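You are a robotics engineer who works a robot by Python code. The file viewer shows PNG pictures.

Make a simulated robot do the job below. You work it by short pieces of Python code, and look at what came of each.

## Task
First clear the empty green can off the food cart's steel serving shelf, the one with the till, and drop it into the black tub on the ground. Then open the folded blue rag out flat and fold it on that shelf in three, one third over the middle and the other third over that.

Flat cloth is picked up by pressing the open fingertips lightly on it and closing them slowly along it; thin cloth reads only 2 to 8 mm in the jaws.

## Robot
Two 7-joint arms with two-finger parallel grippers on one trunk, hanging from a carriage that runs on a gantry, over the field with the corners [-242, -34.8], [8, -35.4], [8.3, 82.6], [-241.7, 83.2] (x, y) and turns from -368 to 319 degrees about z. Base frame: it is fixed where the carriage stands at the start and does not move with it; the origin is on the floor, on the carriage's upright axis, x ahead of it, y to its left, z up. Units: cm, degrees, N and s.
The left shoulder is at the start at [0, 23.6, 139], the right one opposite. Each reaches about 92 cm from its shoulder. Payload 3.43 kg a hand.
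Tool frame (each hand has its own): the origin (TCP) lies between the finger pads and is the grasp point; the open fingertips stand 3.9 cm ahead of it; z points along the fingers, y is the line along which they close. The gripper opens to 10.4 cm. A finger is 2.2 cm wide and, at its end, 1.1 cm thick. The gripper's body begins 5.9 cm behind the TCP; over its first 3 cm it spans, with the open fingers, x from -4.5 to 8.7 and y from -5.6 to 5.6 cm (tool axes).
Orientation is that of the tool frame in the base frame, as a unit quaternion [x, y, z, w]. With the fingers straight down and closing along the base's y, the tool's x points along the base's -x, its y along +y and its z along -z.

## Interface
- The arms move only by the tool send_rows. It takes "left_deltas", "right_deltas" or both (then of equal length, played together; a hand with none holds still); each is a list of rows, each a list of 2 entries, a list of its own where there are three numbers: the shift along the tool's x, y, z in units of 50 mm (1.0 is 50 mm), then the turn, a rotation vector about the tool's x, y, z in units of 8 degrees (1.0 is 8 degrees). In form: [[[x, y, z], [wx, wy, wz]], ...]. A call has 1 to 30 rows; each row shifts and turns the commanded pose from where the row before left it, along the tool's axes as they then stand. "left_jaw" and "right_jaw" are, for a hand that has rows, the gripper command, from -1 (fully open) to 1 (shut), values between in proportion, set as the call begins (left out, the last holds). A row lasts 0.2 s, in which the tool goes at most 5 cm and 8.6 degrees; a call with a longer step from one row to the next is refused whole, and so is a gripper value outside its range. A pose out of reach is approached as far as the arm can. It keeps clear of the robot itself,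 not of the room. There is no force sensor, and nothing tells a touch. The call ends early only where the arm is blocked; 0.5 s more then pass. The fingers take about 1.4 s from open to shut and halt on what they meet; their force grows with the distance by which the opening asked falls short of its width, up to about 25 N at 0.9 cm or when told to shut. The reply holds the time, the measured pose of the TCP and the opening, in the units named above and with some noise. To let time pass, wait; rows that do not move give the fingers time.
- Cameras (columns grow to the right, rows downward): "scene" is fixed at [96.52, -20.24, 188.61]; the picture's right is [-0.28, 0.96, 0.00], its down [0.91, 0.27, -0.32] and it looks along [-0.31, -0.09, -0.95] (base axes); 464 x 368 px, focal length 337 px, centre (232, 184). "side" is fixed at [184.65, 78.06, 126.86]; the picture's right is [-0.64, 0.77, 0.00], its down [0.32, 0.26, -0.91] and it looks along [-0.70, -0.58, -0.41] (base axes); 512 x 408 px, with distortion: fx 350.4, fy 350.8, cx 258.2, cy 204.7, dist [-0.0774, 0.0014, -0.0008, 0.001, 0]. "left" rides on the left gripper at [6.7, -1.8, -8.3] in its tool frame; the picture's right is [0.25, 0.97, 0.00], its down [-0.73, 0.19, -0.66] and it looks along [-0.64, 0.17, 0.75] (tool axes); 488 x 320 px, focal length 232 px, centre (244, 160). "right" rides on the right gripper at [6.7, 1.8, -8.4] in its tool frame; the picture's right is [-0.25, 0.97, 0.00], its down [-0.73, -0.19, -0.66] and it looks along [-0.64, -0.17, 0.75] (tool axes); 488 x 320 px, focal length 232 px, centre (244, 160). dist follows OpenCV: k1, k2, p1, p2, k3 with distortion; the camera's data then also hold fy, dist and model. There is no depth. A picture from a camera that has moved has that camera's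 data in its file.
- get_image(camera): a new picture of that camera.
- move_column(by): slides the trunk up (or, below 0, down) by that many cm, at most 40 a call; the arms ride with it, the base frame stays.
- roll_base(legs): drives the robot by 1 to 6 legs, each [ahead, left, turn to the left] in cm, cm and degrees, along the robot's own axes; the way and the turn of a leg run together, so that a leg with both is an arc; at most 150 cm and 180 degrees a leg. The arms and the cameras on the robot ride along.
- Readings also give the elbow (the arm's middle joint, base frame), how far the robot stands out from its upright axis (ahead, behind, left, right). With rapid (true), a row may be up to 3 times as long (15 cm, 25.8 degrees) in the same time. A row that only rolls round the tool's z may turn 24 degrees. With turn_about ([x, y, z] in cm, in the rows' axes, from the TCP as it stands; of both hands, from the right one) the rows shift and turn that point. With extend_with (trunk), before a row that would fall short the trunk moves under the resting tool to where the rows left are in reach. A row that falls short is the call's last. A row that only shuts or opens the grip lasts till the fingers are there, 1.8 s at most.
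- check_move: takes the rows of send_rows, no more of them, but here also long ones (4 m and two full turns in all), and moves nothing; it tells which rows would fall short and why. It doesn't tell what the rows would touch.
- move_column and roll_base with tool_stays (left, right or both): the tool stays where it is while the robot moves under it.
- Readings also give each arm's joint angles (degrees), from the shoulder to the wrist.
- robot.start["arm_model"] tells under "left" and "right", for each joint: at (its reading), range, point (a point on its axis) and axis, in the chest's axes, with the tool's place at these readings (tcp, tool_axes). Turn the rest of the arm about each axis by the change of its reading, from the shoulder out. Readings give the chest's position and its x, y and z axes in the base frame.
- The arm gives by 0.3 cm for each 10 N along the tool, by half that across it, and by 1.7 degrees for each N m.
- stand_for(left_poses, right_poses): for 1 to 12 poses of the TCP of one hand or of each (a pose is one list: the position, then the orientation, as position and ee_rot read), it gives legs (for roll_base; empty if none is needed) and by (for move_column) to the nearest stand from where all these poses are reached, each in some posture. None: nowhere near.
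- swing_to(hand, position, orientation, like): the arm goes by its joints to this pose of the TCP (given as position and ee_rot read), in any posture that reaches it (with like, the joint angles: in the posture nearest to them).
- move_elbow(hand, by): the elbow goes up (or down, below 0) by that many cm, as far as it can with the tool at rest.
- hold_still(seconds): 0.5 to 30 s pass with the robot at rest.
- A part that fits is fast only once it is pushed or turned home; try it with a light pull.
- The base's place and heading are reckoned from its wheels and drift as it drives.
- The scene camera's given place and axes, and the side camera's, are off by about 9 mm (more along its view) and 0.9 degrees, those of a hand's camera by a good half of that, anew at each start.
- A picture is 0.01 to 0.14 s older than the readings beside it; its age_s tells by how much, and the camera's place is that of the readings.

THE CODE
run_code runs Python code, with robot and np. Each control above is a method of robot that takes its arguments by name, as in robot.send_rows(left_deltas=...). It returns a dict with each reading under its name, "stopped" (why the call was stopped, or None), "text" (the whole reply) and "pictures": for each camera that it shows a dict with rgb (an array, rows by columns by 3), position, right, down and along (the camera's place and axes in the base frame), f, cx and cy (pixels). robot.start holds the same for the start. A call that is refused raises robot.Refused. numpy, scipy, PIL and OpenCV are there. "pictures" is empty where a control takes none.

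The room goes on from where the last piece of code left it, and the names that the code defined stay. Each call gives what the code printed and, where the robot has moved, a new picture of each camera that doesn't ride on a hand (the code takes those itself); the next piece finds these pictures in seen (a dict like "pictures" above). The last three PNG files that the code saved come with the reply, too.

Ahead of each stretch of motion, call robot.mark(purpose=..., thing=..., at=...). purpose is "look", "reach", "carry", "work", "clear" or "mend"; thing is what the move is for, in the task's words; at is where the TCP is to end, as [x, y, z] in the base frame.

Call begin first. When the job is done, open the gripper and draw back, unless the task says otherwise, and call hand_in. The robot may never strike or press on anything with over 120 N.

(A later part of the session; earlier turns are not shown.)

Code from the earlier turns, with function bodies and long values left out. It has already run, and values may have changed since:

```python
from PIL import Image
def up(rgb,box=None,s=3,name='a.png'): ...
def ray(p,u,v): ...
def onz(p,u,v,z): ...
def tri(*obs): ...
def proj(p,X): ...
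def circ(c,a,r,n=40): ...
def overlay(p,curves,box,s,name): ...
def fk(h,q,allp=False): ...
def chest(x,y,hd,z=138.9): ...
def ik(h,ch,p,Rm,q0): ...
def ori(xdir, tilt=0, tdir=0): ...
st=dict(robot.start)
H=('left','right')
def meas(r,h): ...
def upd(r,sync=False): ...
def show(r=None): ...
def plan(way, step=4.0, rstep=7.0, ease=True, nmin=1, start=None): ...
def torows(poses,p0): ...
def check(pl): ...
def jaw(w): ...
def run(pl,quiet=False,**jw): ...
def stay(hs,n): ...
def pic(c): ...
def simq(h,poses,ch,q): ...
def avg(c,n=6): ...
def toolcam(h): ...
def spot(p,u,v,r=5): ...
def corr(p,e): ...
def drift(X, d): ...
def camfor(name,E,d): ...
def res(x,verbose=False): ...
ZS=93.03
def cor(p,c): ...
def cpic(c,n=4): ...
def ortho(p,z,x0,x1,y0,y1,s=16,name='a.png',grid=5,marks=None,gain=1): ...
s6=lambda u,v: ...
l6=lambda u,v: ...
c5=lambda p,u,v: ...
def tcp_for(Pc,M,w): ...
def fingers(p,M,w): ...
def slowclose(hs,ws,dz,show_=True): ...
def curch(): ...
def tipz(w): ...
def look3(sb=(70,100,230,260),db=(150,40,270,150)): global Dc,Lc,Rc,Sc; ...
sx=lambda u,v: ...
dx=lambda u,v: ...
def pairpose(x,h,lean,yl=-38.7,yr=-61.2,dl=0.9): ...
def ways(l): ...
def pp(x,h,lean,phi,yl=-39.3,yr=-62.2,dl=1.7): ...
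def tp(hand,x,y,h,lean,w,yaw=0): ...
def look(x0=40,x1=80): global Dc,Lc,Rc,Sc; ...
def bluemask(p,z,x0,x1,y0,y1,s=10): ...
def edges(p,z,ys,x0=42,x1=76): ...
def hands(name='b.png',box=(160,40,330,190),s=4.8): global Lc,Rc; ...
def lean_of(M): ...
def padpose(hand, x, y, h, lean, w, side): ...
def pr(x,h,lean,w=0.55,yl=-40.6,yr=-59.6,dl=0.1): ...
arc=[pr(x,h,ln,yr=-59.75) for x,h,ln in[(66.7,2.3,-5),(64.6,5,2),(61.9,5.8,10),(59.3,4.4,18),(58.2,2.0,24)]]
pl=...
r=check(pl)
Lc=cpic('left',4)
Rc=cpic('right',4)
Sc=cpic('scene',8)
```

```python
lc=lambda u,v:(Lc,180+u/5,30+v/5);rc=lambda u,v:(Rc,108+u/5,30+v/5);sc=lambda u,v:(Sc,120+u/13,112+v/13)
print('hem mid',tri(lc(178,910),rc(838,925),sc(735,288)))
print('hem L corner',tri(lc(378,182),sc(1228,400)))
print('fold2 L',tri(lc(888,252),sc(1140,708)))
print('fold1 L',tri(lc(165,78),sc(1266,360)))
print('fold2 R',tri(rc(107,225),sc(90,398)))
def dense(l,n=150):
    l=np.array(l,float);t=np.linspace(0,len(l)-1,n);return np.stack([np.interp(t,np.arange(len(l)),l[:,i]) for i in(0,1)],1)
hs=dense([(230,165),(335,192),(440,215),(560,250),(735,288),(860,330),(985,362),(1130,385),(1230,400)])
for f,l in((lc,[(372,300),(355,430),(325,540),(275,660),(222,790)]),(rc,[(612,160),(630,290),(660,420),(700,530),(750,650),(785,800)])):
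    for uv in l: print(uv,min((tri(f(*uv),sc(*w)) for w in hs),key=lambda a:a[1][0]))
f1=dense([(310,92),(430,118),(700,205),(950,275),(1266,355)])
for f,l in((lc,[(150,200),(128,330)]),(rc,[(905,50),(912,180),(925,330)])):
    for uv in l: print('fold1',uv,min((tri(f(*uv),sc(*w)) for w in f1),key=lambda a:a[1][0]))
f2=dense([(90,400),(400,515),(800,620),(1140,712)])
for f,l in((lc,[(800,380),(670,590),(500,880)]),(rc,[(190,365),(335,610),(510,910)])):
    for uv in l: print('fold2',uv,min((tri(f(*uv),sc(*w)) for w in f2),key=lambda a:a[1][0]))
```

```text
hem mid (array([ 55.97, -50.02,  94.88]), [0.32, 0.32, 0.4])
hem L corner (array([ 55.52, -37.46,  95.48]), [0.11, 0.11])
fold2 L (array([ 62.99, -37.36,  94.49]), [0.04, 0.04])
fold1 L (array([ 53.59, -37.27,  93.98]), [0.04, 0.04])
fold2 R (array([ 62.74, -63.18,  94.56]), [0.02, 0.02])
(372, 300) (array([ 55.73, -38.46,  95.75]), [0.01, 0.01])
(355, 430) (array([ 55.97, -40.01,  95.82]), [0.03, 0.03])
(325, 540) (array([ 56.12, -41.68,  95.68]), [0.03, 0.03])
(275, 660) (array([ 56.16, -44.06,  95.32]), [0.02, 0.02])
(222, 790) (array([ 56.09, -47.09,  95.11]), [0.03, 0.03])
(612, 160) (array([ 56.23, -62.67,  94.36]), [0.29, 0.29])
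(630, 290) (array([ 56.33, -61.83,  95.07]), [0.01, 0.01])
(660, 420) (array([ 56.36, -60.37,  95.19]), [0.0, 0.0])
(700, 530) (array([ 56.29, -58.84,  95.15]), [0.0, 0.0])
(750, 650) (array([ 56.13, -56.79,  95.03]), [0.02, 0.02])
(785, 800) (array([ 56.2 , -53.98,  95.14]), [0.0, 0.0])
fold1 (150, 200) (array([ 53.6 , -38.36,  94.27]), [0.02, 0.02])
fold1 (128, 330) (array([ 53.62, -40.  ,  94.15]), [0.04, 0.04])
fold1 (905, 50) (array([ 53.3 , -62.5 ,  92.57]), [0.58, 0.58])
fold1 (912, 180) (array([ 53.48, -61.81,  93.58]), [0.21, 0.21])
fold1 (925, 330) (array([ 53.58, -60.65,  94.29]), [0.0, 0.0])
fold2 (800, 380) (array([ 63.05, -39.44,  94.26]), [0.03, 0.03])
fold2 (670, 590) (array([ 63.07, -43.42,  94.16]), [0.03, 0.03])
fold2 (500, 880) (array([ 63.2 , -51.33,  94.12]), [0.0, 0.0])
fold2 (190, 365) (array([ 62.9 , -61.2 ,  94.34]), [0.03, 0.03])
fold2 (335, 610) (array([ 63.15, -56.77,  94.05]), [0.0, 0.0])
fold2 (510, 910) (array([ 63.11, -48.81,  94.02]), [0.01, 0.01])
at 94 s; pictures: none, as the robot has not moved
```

```python
upd(st,True)
wl=[{'left':padpose('left',57.9,-40.6,h,ln,3.0,1),'right':padpose('right',58.1,-59.75,h,ln,3.0,1)} for h,ln in((3.0,-8),(0.85,-10))]
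pl=plan(ways(wl),step=1.0,rstep=6)
r=check(pl)
if 'every row is in reach' in r['text']:
    robot.mark(purpose='mend',thing='top third of the blue rag, 2.5 cm short',at=pl['right'][-1][0].tolist())
    run(pl,left=3.0,right=3.0)
    for h in H:
        p,M=meas(st,h);print(h,lean_of(M),[f[:4,2]-ZS for f in fingers(p,M,3.0)])
    hands(box=(150,20,350,200),s=4.2)
```

```text
8 rows: every row is in reach
t 96.5 stopped None base [7.2, -32.65, -12.1] chest [7.29, -32.45, 121.36]
  left [ 56.76 -40.53  96.75] err [-0.1   0.07  0.14] 0.2 open 2.92 q [-20.8, 16.5, 74.1, 17.6, 117.3, 157.9, 56.3] elb [29.51, -20.21, 110.09]
  right [ 57.2  -59.71  96.84] err [0.14 0.04 0.23] 0.2 open 2.98 q [-7.7, 20.6, 68.8, 18.5, 104.6, 164.3, 11.0] elb [24.16, -57.11, 109.94]
left (np.float64(-9.809715092974912), np.float64(-0.08187353784691233)) [array([0.99, 1.  , 0.81, 0.81]), array([1.5 , 1.51, 1.7 , 1.69])]
right (np.float64(-10.13943464175003), np.float64(0.0892456903049625)) [array([1.61, 1.61, 1.8 , 1.8 ]), array([1.08, 1.08, 0.89, 0.88])]
at 97 s; pictures: scene, side, b.png
```

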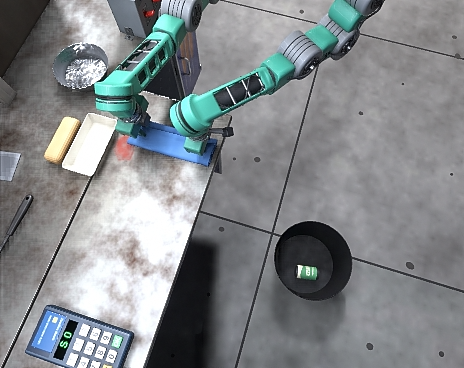

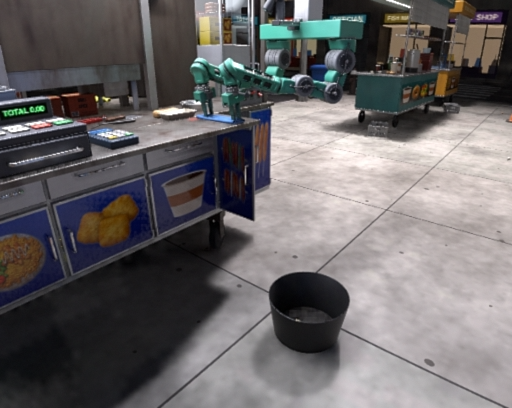

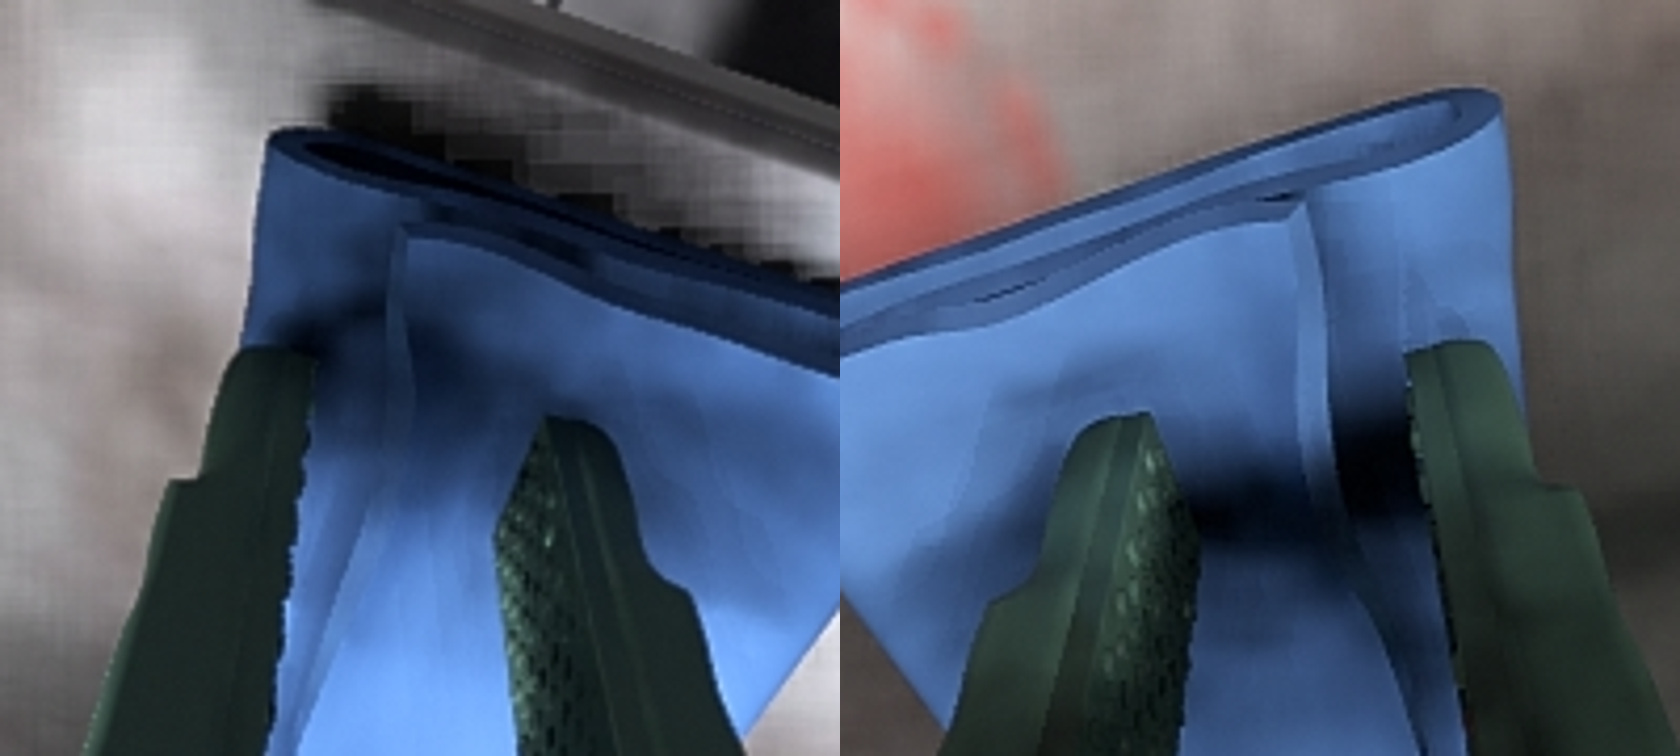

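```python
pl={'left':[padpose('left',57.9,-40.6,0.85,-8,1.5,1)],'right':[padpose('right',58.1,-59.75,0.8,-8,1.5,1)]}
run(pl,quiet=True,left=1.5,right=1.5)
hands('c.png',box=(150,20,350,200),s=4.2)
pl={'left':[padpose('left',57.85,-40.6,0.95,-6,0.35,1)],'right':[padpose('right',58.05,-59.75,0.9,-6,0.35,1)]}
run(pl,left=0,right=0)
hands(box=(150,20,350,200),s=4.2)
```

```text
t 98.4 stopped None base [7.2, -32.65, -12.1] chest [7.11, -32.27, 121.43]
  left [ 57.88 -40.54  96.17] err [-0.01  0.06  0.16] 0.2 open 0.34 q [-21.2, 15.0, 73.4, 20.3, 121.1, 150.5, 62.0] elb [28.93, -20.48, 109.01]
  right [ 58.32 -59.79  96.24] err [ 0.23 -0.04  0.28] 0.3 open 0.27 q [-7.8, 18.7, 68.1, 21.7, 115.0, 152.8, 21.4] elb [23.69, -57.06, 108.88]
at 98 s; pictures: scene, side, c.png, b.png
```

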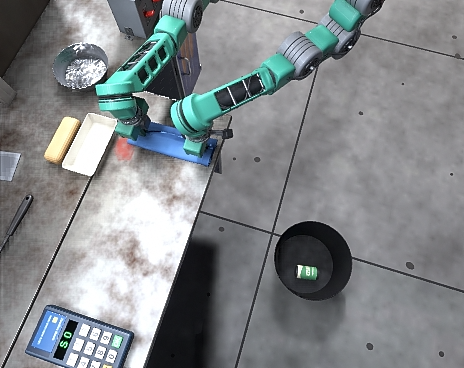

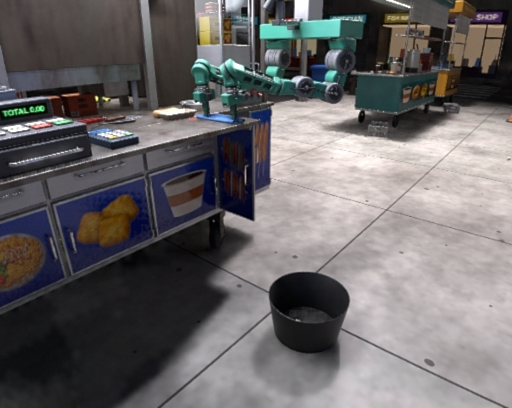

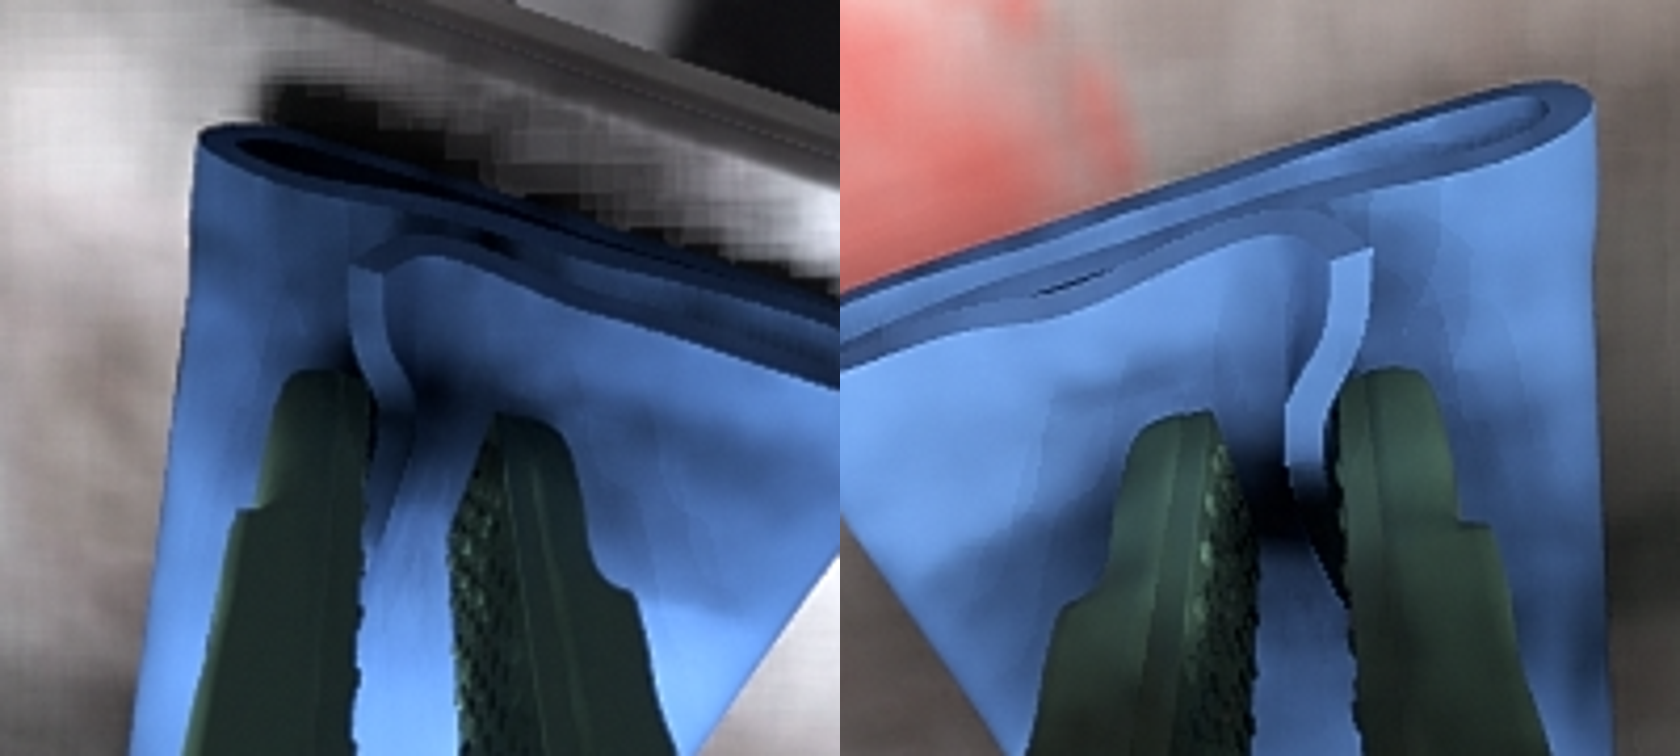

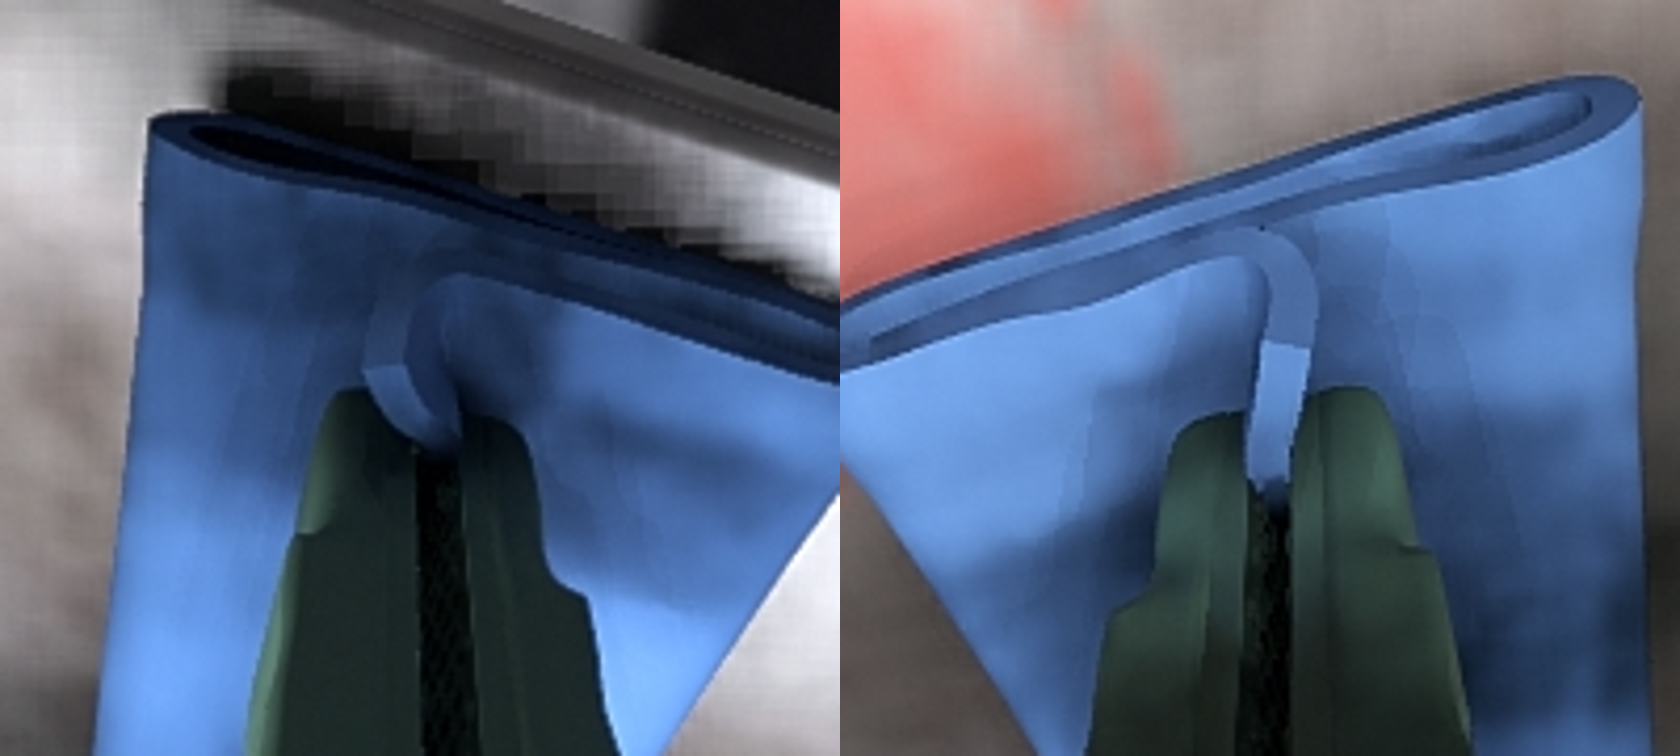

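```python
def pq(x,h,ln): return {'left':tp('left',x-0.1,-40.6,h,ln,0.3),'right':tp('right',x,-59.75,h,ln,0.3)}
pl=plan(ways([pq(57.5,2.0,4),pq(56.4,2.6,22),pq(55.3,2.6,40)]),step=0.8,rstep=5.5)
r=check(pl)
if 'every row is in reach' in r['text']:
    robot.mark(purpose='mend',thing='draw the top third of the blue rag out to the first fold',at=pl['right'][-1][0].tolist())
    run(pl)
    hands(box=(150,20,370,200),s=3.8)
    Sc=cpic('scene',3);ortho(Sc,ZS+1.0,44,70,-68,-33,28,'a.png');edges(Sc,ZS+1.0,[-62,-59.6,-56,-53,-50,-47,-44,-40.6,-38],x0=48)
```

```text
10 rows: every row is in reach
t 101.1 stopped None base [7.2, -32.65, -12.1] chest [7.09, -32.25, 121.43]
  left [ 53.89 -40.5   97.45] err [-0.02  0.1   0.28] 0.5 open 0.34 q [-35.9, -25.5, 72.3, 72.7, 116.4, 109.9, 94.4] elb [16.82, -14.68, 98.4]
  right [ 54.02 -59.85  97.21] err [ 0.01 -0.1   0.04] 0.2 open 0.27 q [-5.5, -25.3, 58.7, 90.9, 152.2, 102.1, 52.9] elb [7.09, -56.02, 95.65]
-62 54.5 60.6 | -59.6 53.2 60.7 | -56 52.9 60.9 | -53 52.9 61.0 | -50 53.0 61.0 | -47 53.1 61.0 | -44 53.1 61.0 | -40.6 54.6 61.0 | -38 52.6 61.1 |
at 101 s; pictures: scene, side, b.png, a.png
```

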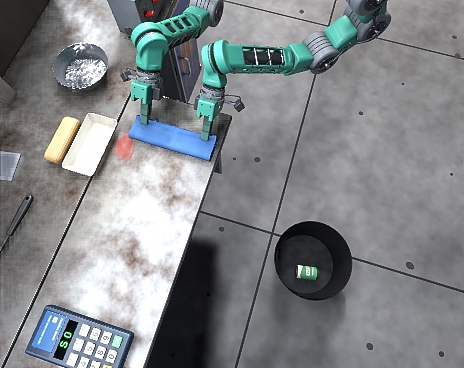

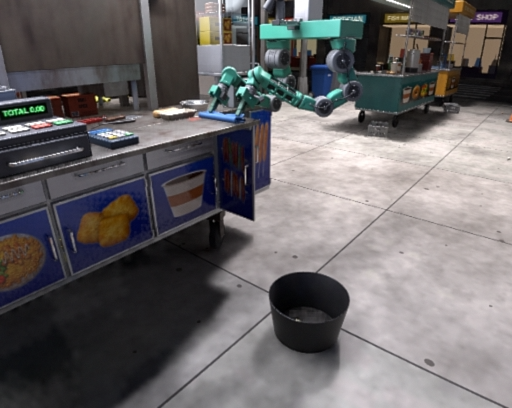

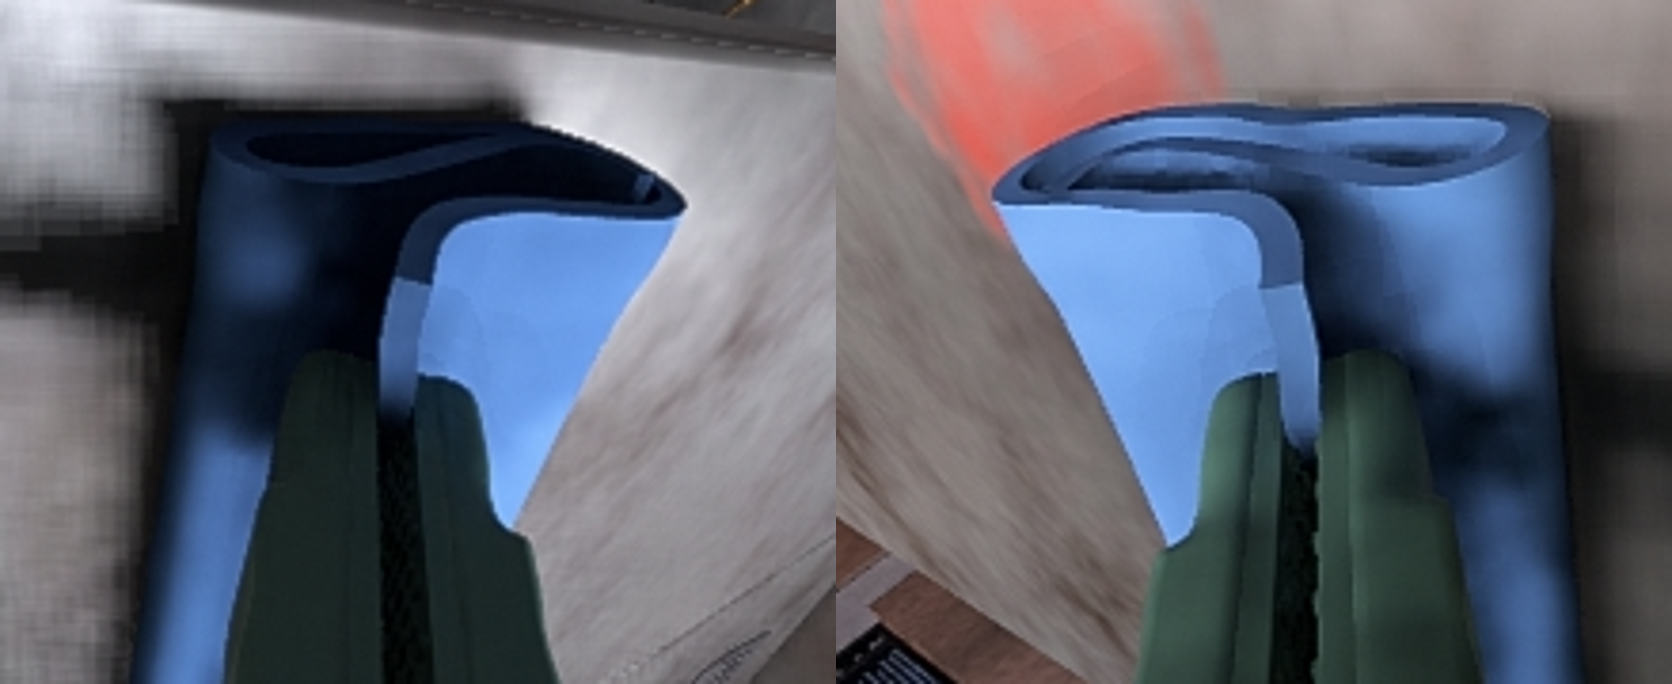

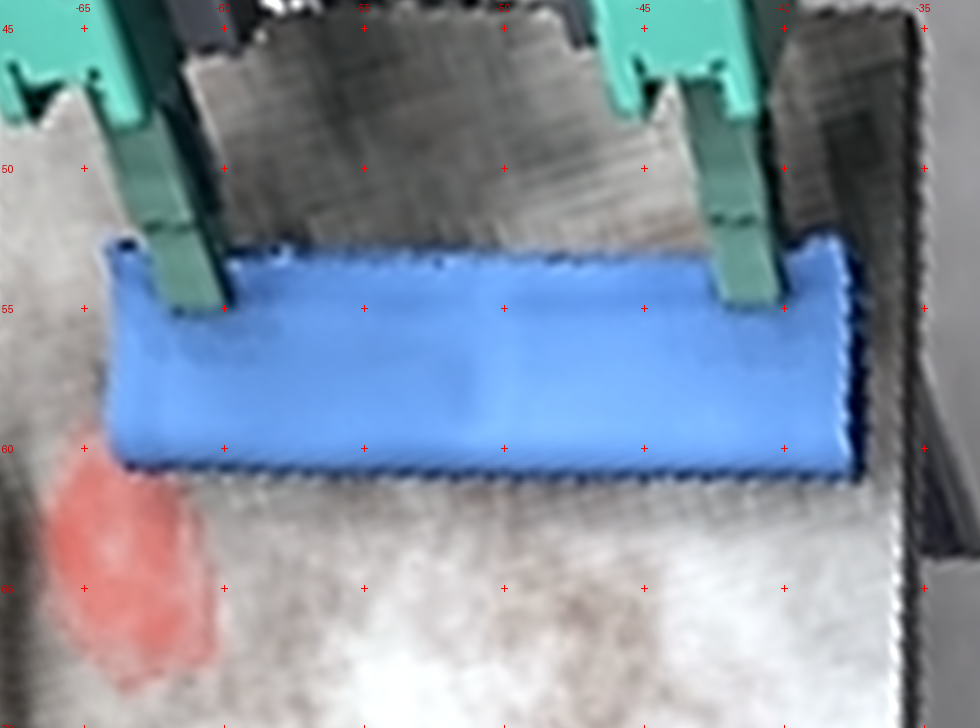

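```python
def pq(x,h,ln): return {'left':tp('left',x,-40.6,h,ln,0.3),'right':tp('right',x-0.1,-59.75,h,ln,0.3)}
pl=plan(ways([pq(57.8,4.8,30),pq(62,6.1,15),pq(66.3,4.5,2),pq(68.4,1.1,-6)]),step=1.4,rstep=4)
r=check(pl)
if 'every row is in reach' in r['text']:
    robot.mark(purpose='mend',thing='open the top third of the blue rag again',at=pl['right'][-1][0].tolist())
    run(pl)
    Lc=cpic('left',2);Rc=cpic('right',2)
    i1=up(Lc['rgb'],(20,0,320,220),2.8,'b.png');i2=up(Rc['rgb'],(168,0,468,220),2.8,'b.png')
    im=Image.new('RGB',(1680,616));im.paste(i1,(0,0));im.paste(i2,(840,0));im.save('b.png')
    Sc=cpic('scene',3);ortho(Sc,ZS+0.6,46,76,-68,-33,28,'a.png')
    i1=ortho(Lc,ZS+0.6,55,72,-48,-35,42,None,1);i2=ortho(Rc,ZS+0.6,55,72,-65,-52,42,None,1)
    im=Image.new('RGB',(i1.width*2,i1.height));im.paste(i2,(0,0));im.paste(i1,(i1.width,0));im.save('c.png')
```

```text
15 rows: every row is in reach
t 104.6 stopped None base [7.2, -32.65, -12.1] chest [7.04, -32.41, 120.99]
  left [ 68.63 -40.6   96.07] err [ 0.02  0.   -0.06] 0.3 open 0.34 q [-16.1, 51.3, 36.2, 13.5, 132.4, 135.0, 68.2] elb [37.38, -22.59, 114.19]
  right [ 68.55 -60.01  96.15] err [ 0.04 -0.26  0.02] 0.3 open 0.27 q [-8.1, 64.0, 20.4, 13.4, 131.8, 131.1, 38.5] elb [32.97, -57.51, 115.9]
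at 105 s; pictures: scene, side, b.png, a.png, c.png
```

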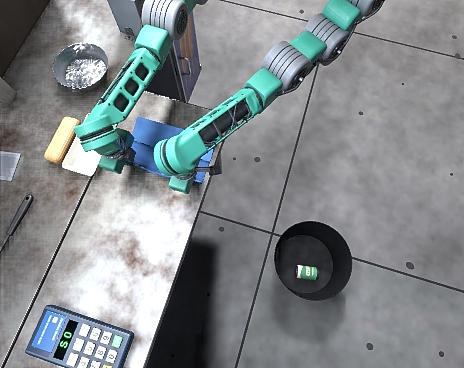

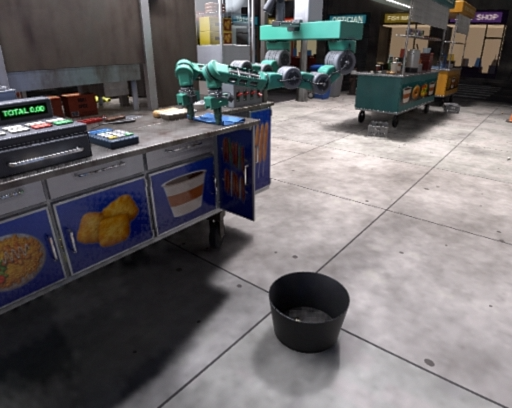

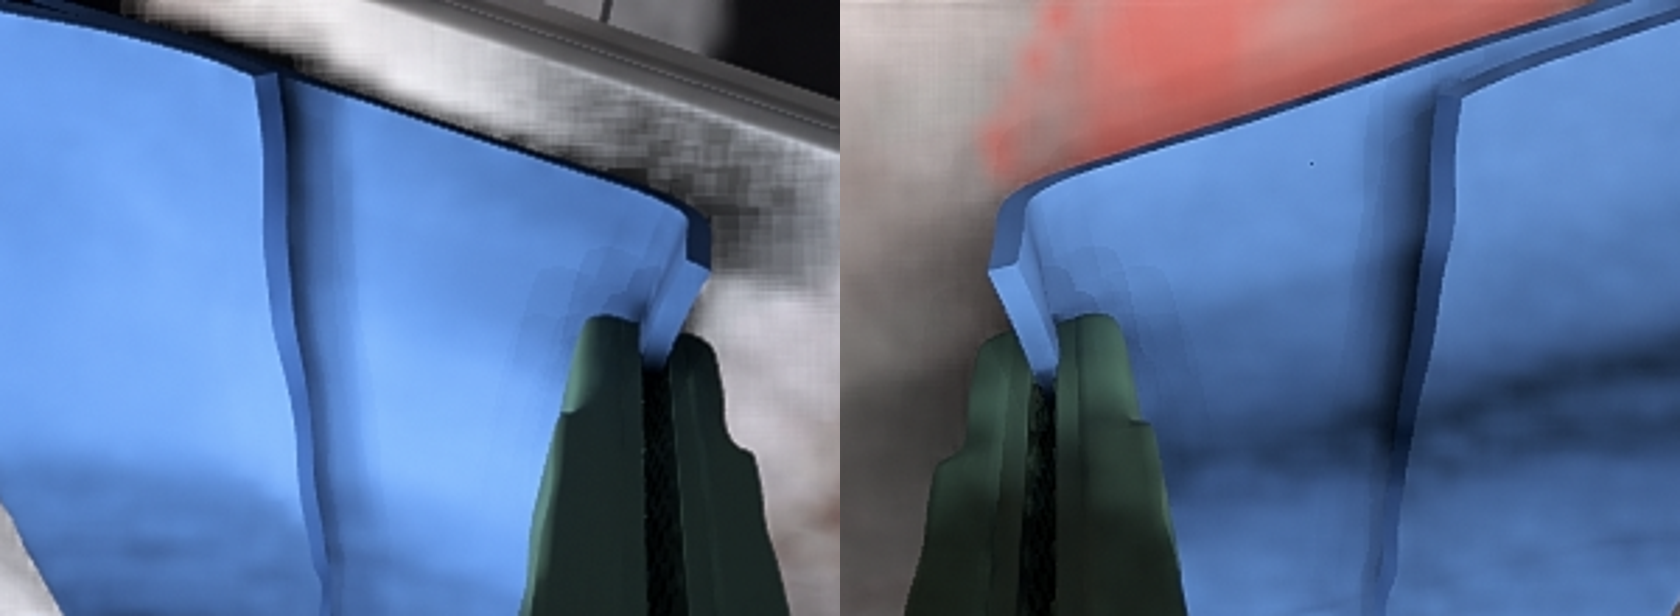

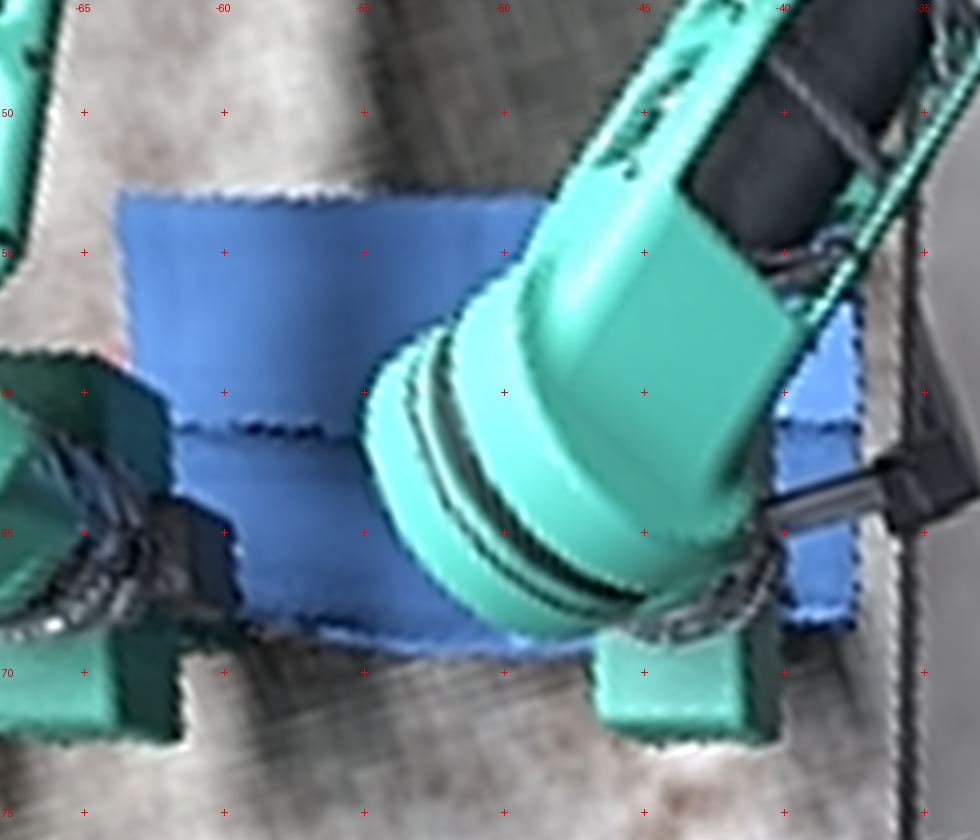

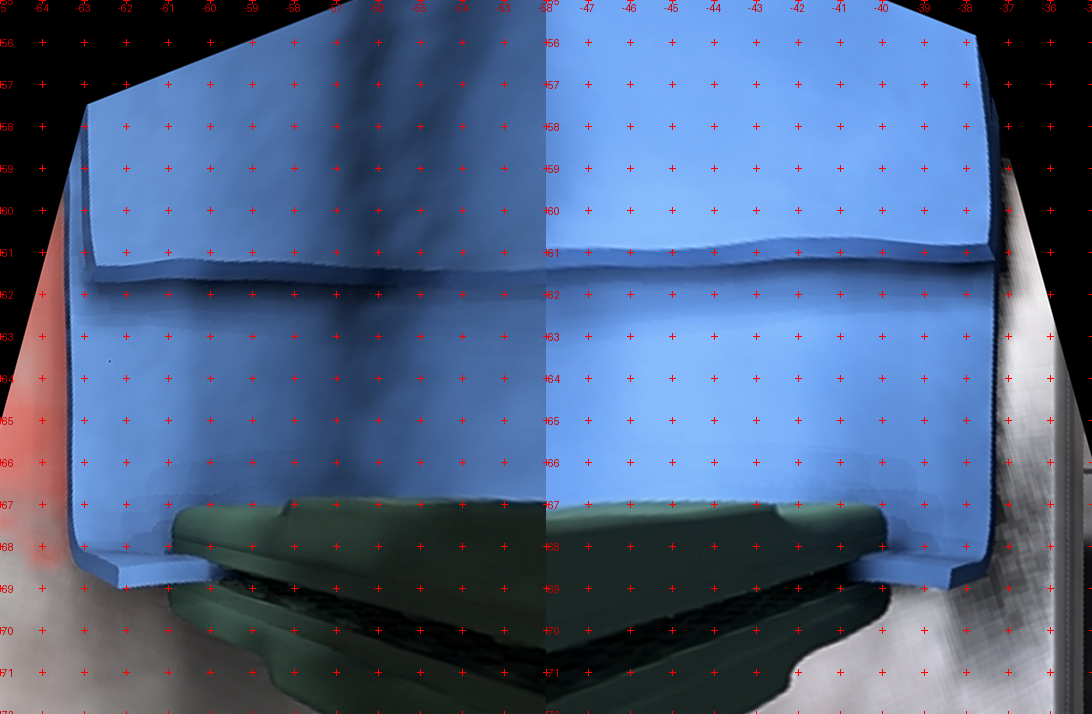

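```python
wl=[{'left':tp('left',68.4,-40.6,3.3,-4,3.0),'right':tp('right',68.3,-59.75,3.3,-4,3.0)},{'left':tp('left',64.5,-40.8,3.6,-3,3.0),'right':tp('right',64.5,-59.7,3.6,-3,3.0)},{'left':tp('left',60.9,-40.9,2.4,-3,3.0),'right':tp('right',61.1,-59.6,2.4,-3,3.0)}]
pl=plan(ways(wl),step=1.5,rstep=4)
r=check(pl)
if 'every row is in reach' in r['text']:
    robot.mark(purpose='mend',thing='edge of the first third of the blue rag',at=pl['right'][-1][0].tolist())
    run(pl,left=3.0,right=3.0)
    Lp2,Rp2=Lc,Rc
    Lc=cpic('left',3);Rc=cpic('right',3)
    i1=up(Lc['rgb'],(110,0,440,220),2.55,'b.png');i2=up(Rc['rgb'],(48,0,378,220),2.55,'b.png')
    im=Image.new('RGB',(i1.width*2,i1.height));im.paste(i1,(0,0));im.paste(i2,(i1.width,0));im.save('b.png')
    Sc=cpic('scene',4);ortho(Sc,ZS+0.6,46,76,-68,-33,28,'a.png')
    i1=ortho(Lc,ZS+0.6,51,73,-48,-35,42,None,1);i2=ortho(Rc,ZS+0.6,51,73,-65,-52,42,None,1)
    im=Image.new('RGB',(i1.width*2,i1.height));im.paste(i2,(0,0));im.paste(i1,(i1.width,0));im.save('c.png')
```

```text
9 rows: every row is in reach
t 107.0 stopped None base [7.2, -32.65, -12.1] chest [7.07, -32.43, 120.99]
  left [ 60.92 -40.89  98.12] err [-0.11  0.01  0.19] 0.2 open 3.04 q [-20.2, 23.5, 67.4, 19.1, 121.9, 147.8, 62.7] elb [31.24, -21.33, 109.99]
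  right [ 61.42 -59.74  97.96] err [ 0.19 -0.14  0.03] 0.3 open 2.94 q [-7.9, 28.0, 62.5, 18.4, 120.4, 146.9, 26.8] elb [25.95, -56.96, 110.51]
at 107 s; pictures: scene, side, b.png, a.png, c.png
```

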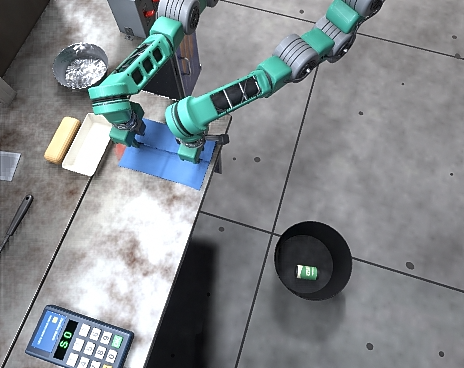

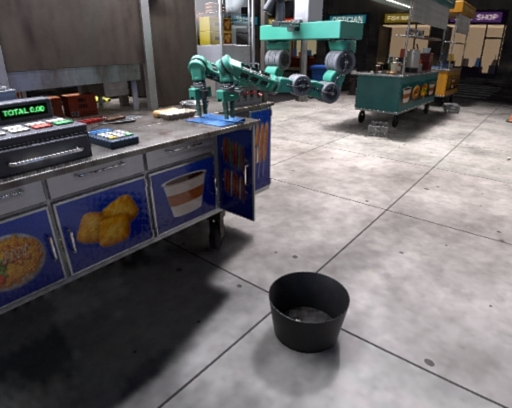

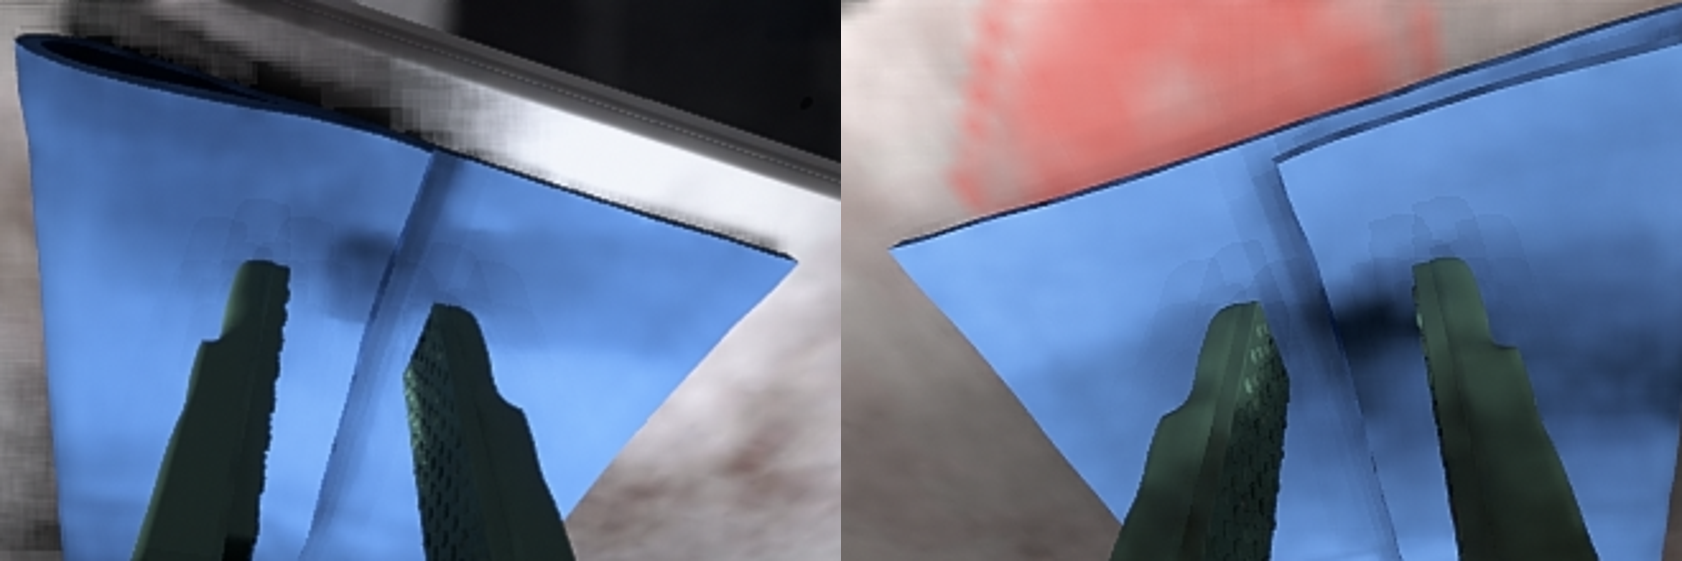

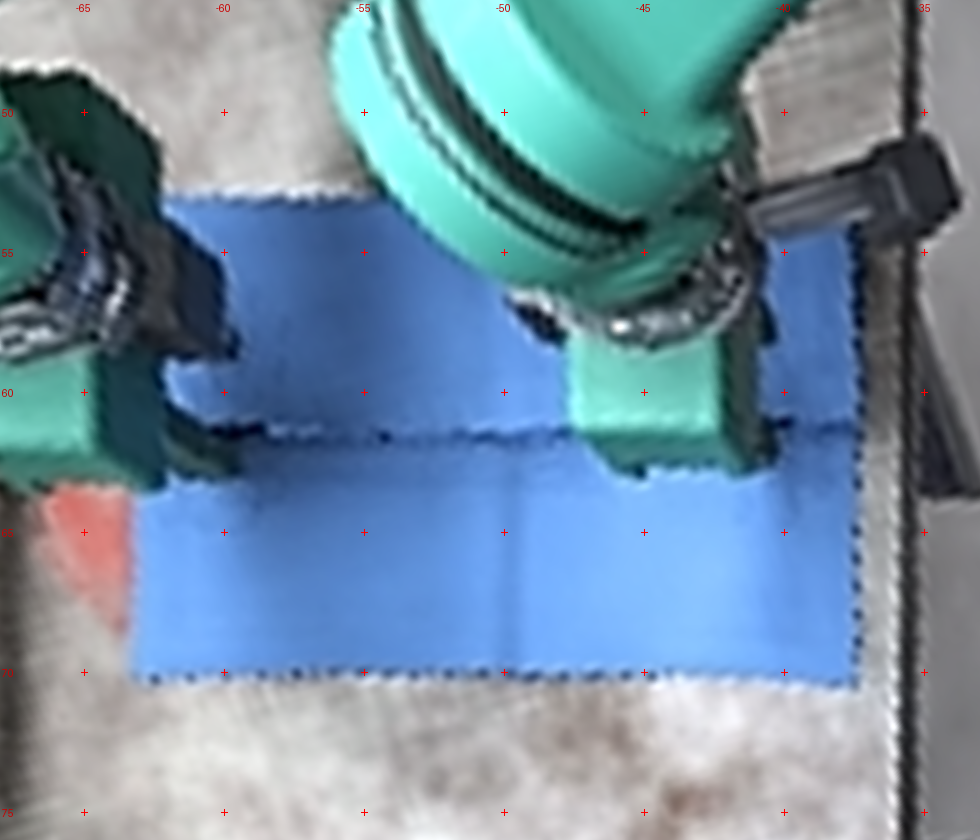

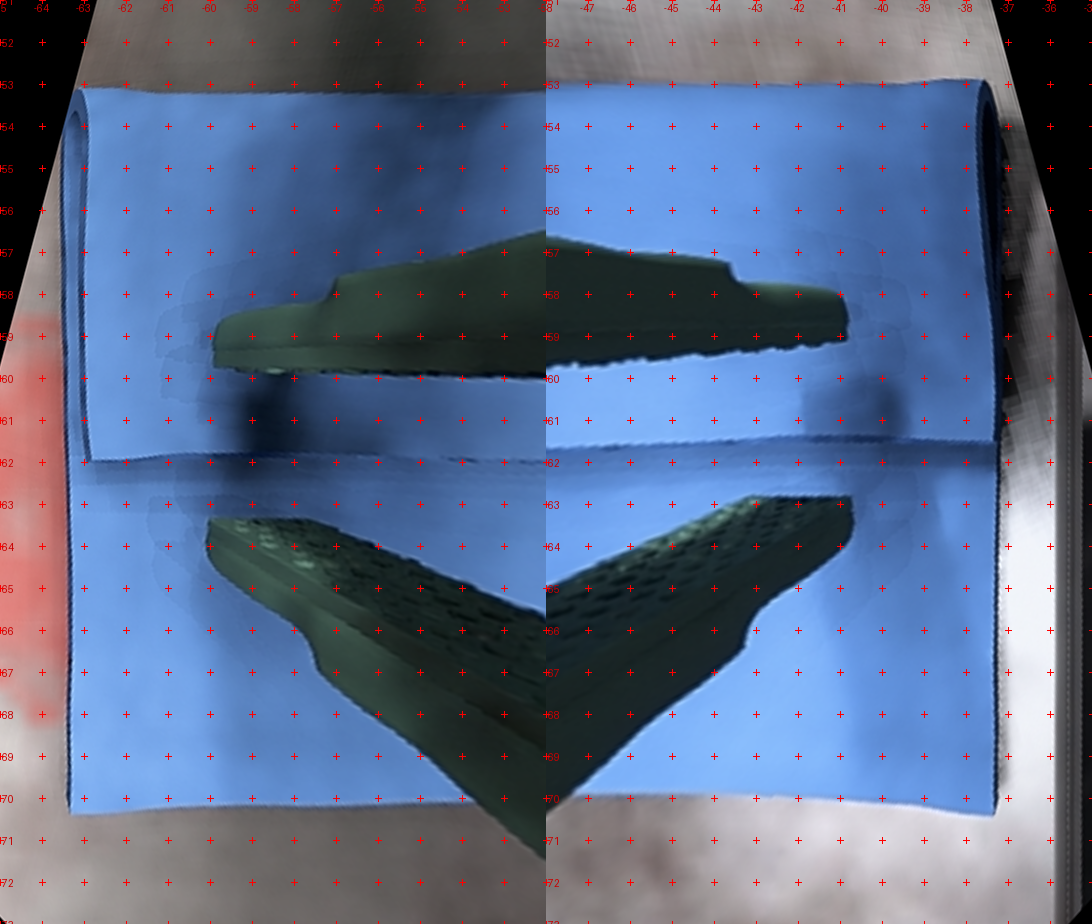

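```python
upd(st,True)
pl=plan({'left':[padpose('left',59.25,-40.9,0.52,-3.5,3.0,-1)],'right':[padpose('right',59.5,-59.7,0.52,-3.5,3.0,-1)]},step=0.9)
run(pl)
for h in H:
    p,M=meas(st,h);print(h,lean_of(M),[f[:4,2]-ZS for f in fingers(p,M,3.0)])
hands(box=(150,20,350,200),s=4.2)
```

```text
t 108.0 stopped None base [7.19, -32.65, -12.1] chest [7.08, -32.42, 121.02]
  left [ 60.96 -40.75  96.02] err [0.06 0.15 0.06] 0.4 open 3.02 q [-20.1, 21.8, 65.1, 22.0, 123.9, 145.3, 64.7] elb [31.12, -21.56, 108.77]
  right [ 61.15 -59.61  96.15] err [-0.    0.09  0.19] 0.4 open 2.94 q [-8.0, 25.5, 61.7, 21.1, 121.9, 145.1, 28.2] elb [25.41, -56.94, 109.43]
left (np.float64(-3.159800674483825), np.float64(-0.24330684414518755)) [array([0.4 , 0.41, 0.35, 0.34]), array([0.57, 0.58, 0.64, 0.63])]
right (np.float64(-3.161964296682451), np.float64(0.08339991127708128)) [array([0.7 , 0.7 , 0.76, 0.76]), array([0.53, 0.54, 0.48, 0.47])]
at 108 s; pictures: scene, side, b.png
```

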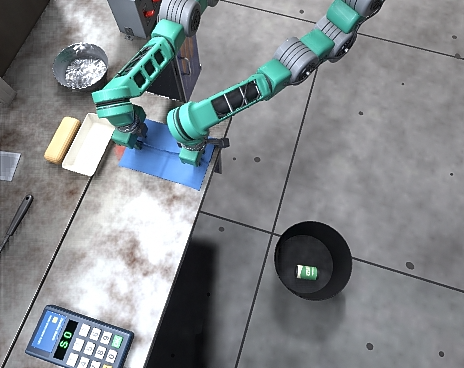

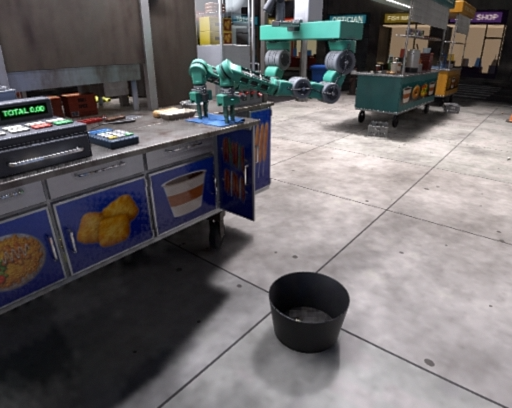

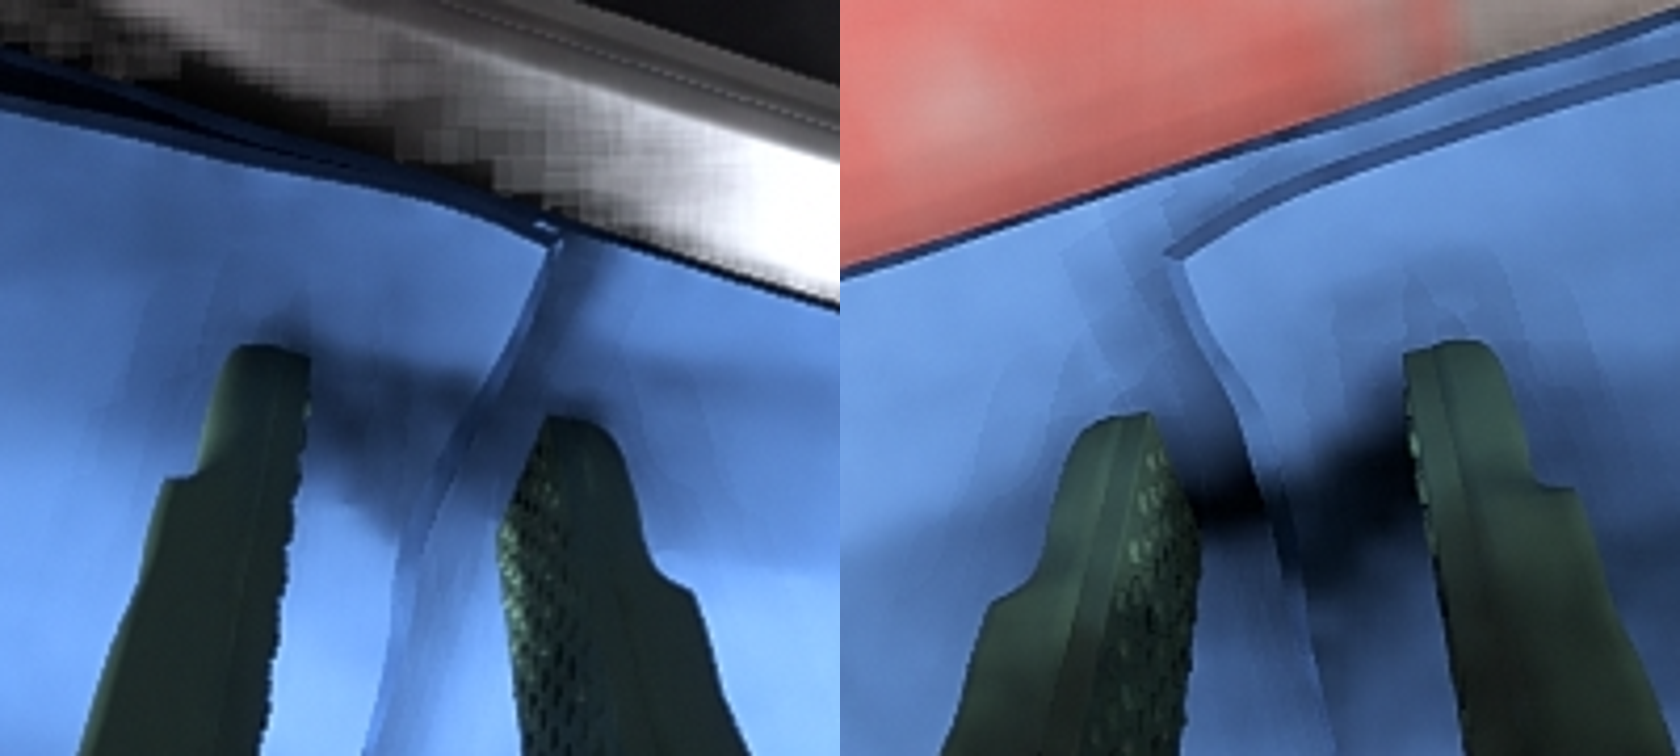

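```python
run({'left':[padpose('left',59.25,-40.9,0.55,-2,1.5,-1)],'right':[padpose('right',59.5,-59.7,0.52,-2,1.5,-1)]},quiet=True,left=1.5,right=1.5)
run({'left':[padpose('left',59.3,-40.9,0.65,-2,0.35,-1)],'right':[padpose('right',59.55,-59.7,0.62,-2,0.35,-1)]},left=0,right=0)
hands('c.png',box=(150,20,350,200),s=4.2)
if 0.15<min(st['left_opening'],st['right_opening']) and max(st['left_opening'],st['right_opening'])<0.5:
    wl=[{'left':tp('left',xl,-40.9,h,ln,0.3),'right':tp('right',xr,-59.8,h,ln,0.3)} for xl,xr,h,ln in((58.8,58.9,1.9,-5),(57.55,57.55,1.5,-10))]
    pl=plan(ways(wl),step=0.7,rstep=3)
    r=check(pl)
    if 'every row is in reach' in r['text']:
        robot.mark(purpose='mend',thing='set the first third of the blue rag back',at=pl['right'][-1][0].tolist())
        run(pl)
        Lc=cpic('left',3);Rc=cpic('right',3);Sc=cpic('scene',3)
        i1=ortho(Lc,ZS+0.6,50,73,-48,-35,42,None,1);i2=ortho(Rc,ZS+0.6,50,73,-65,-52,42,None,1)
        im=Image.new('RGB',(i1.width*2,i1.height));im.paste(i2,(0,0));im.paste(i1,(i1.width,0));im.save('b.png')
        edges(Lc,ZS+0.6,[-46,-44,-42,-40.6,-39,-38],x0=48);edges(Rc,ZS+0.6,[-62,-61,-59.6,-58,-56,-54],x0=48);edges(Sc,ZS+0.3,[-62,-59.6,-56,-53,-50,-47,-44,-40.6,-38],x0=48)
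```

```text
t 109.8 stopped None base [7.2, -32.65, -12.1] chest [7.08, -32.43, 120.99]
  left [ 59.63 -40.88  95.71] err [0.08 0.02 0.02] 0.4 open 0.6 q [-21.1, 16.2, 68.7, 25.3, 123.1, 145.3, 65.2] elb [29.35, -20.88, 107.63]
  right [ 59.87 -59.69  95.74] err [0.07 0.01 0.08] 0.2 open 0.53 q [-7.9, 19.2, 66.0, 24.3, 121.4, 145.5, 27.8] elb [24.0, -56.63, 107.77]
at 110 s; pictures: scene, side, c.png
```

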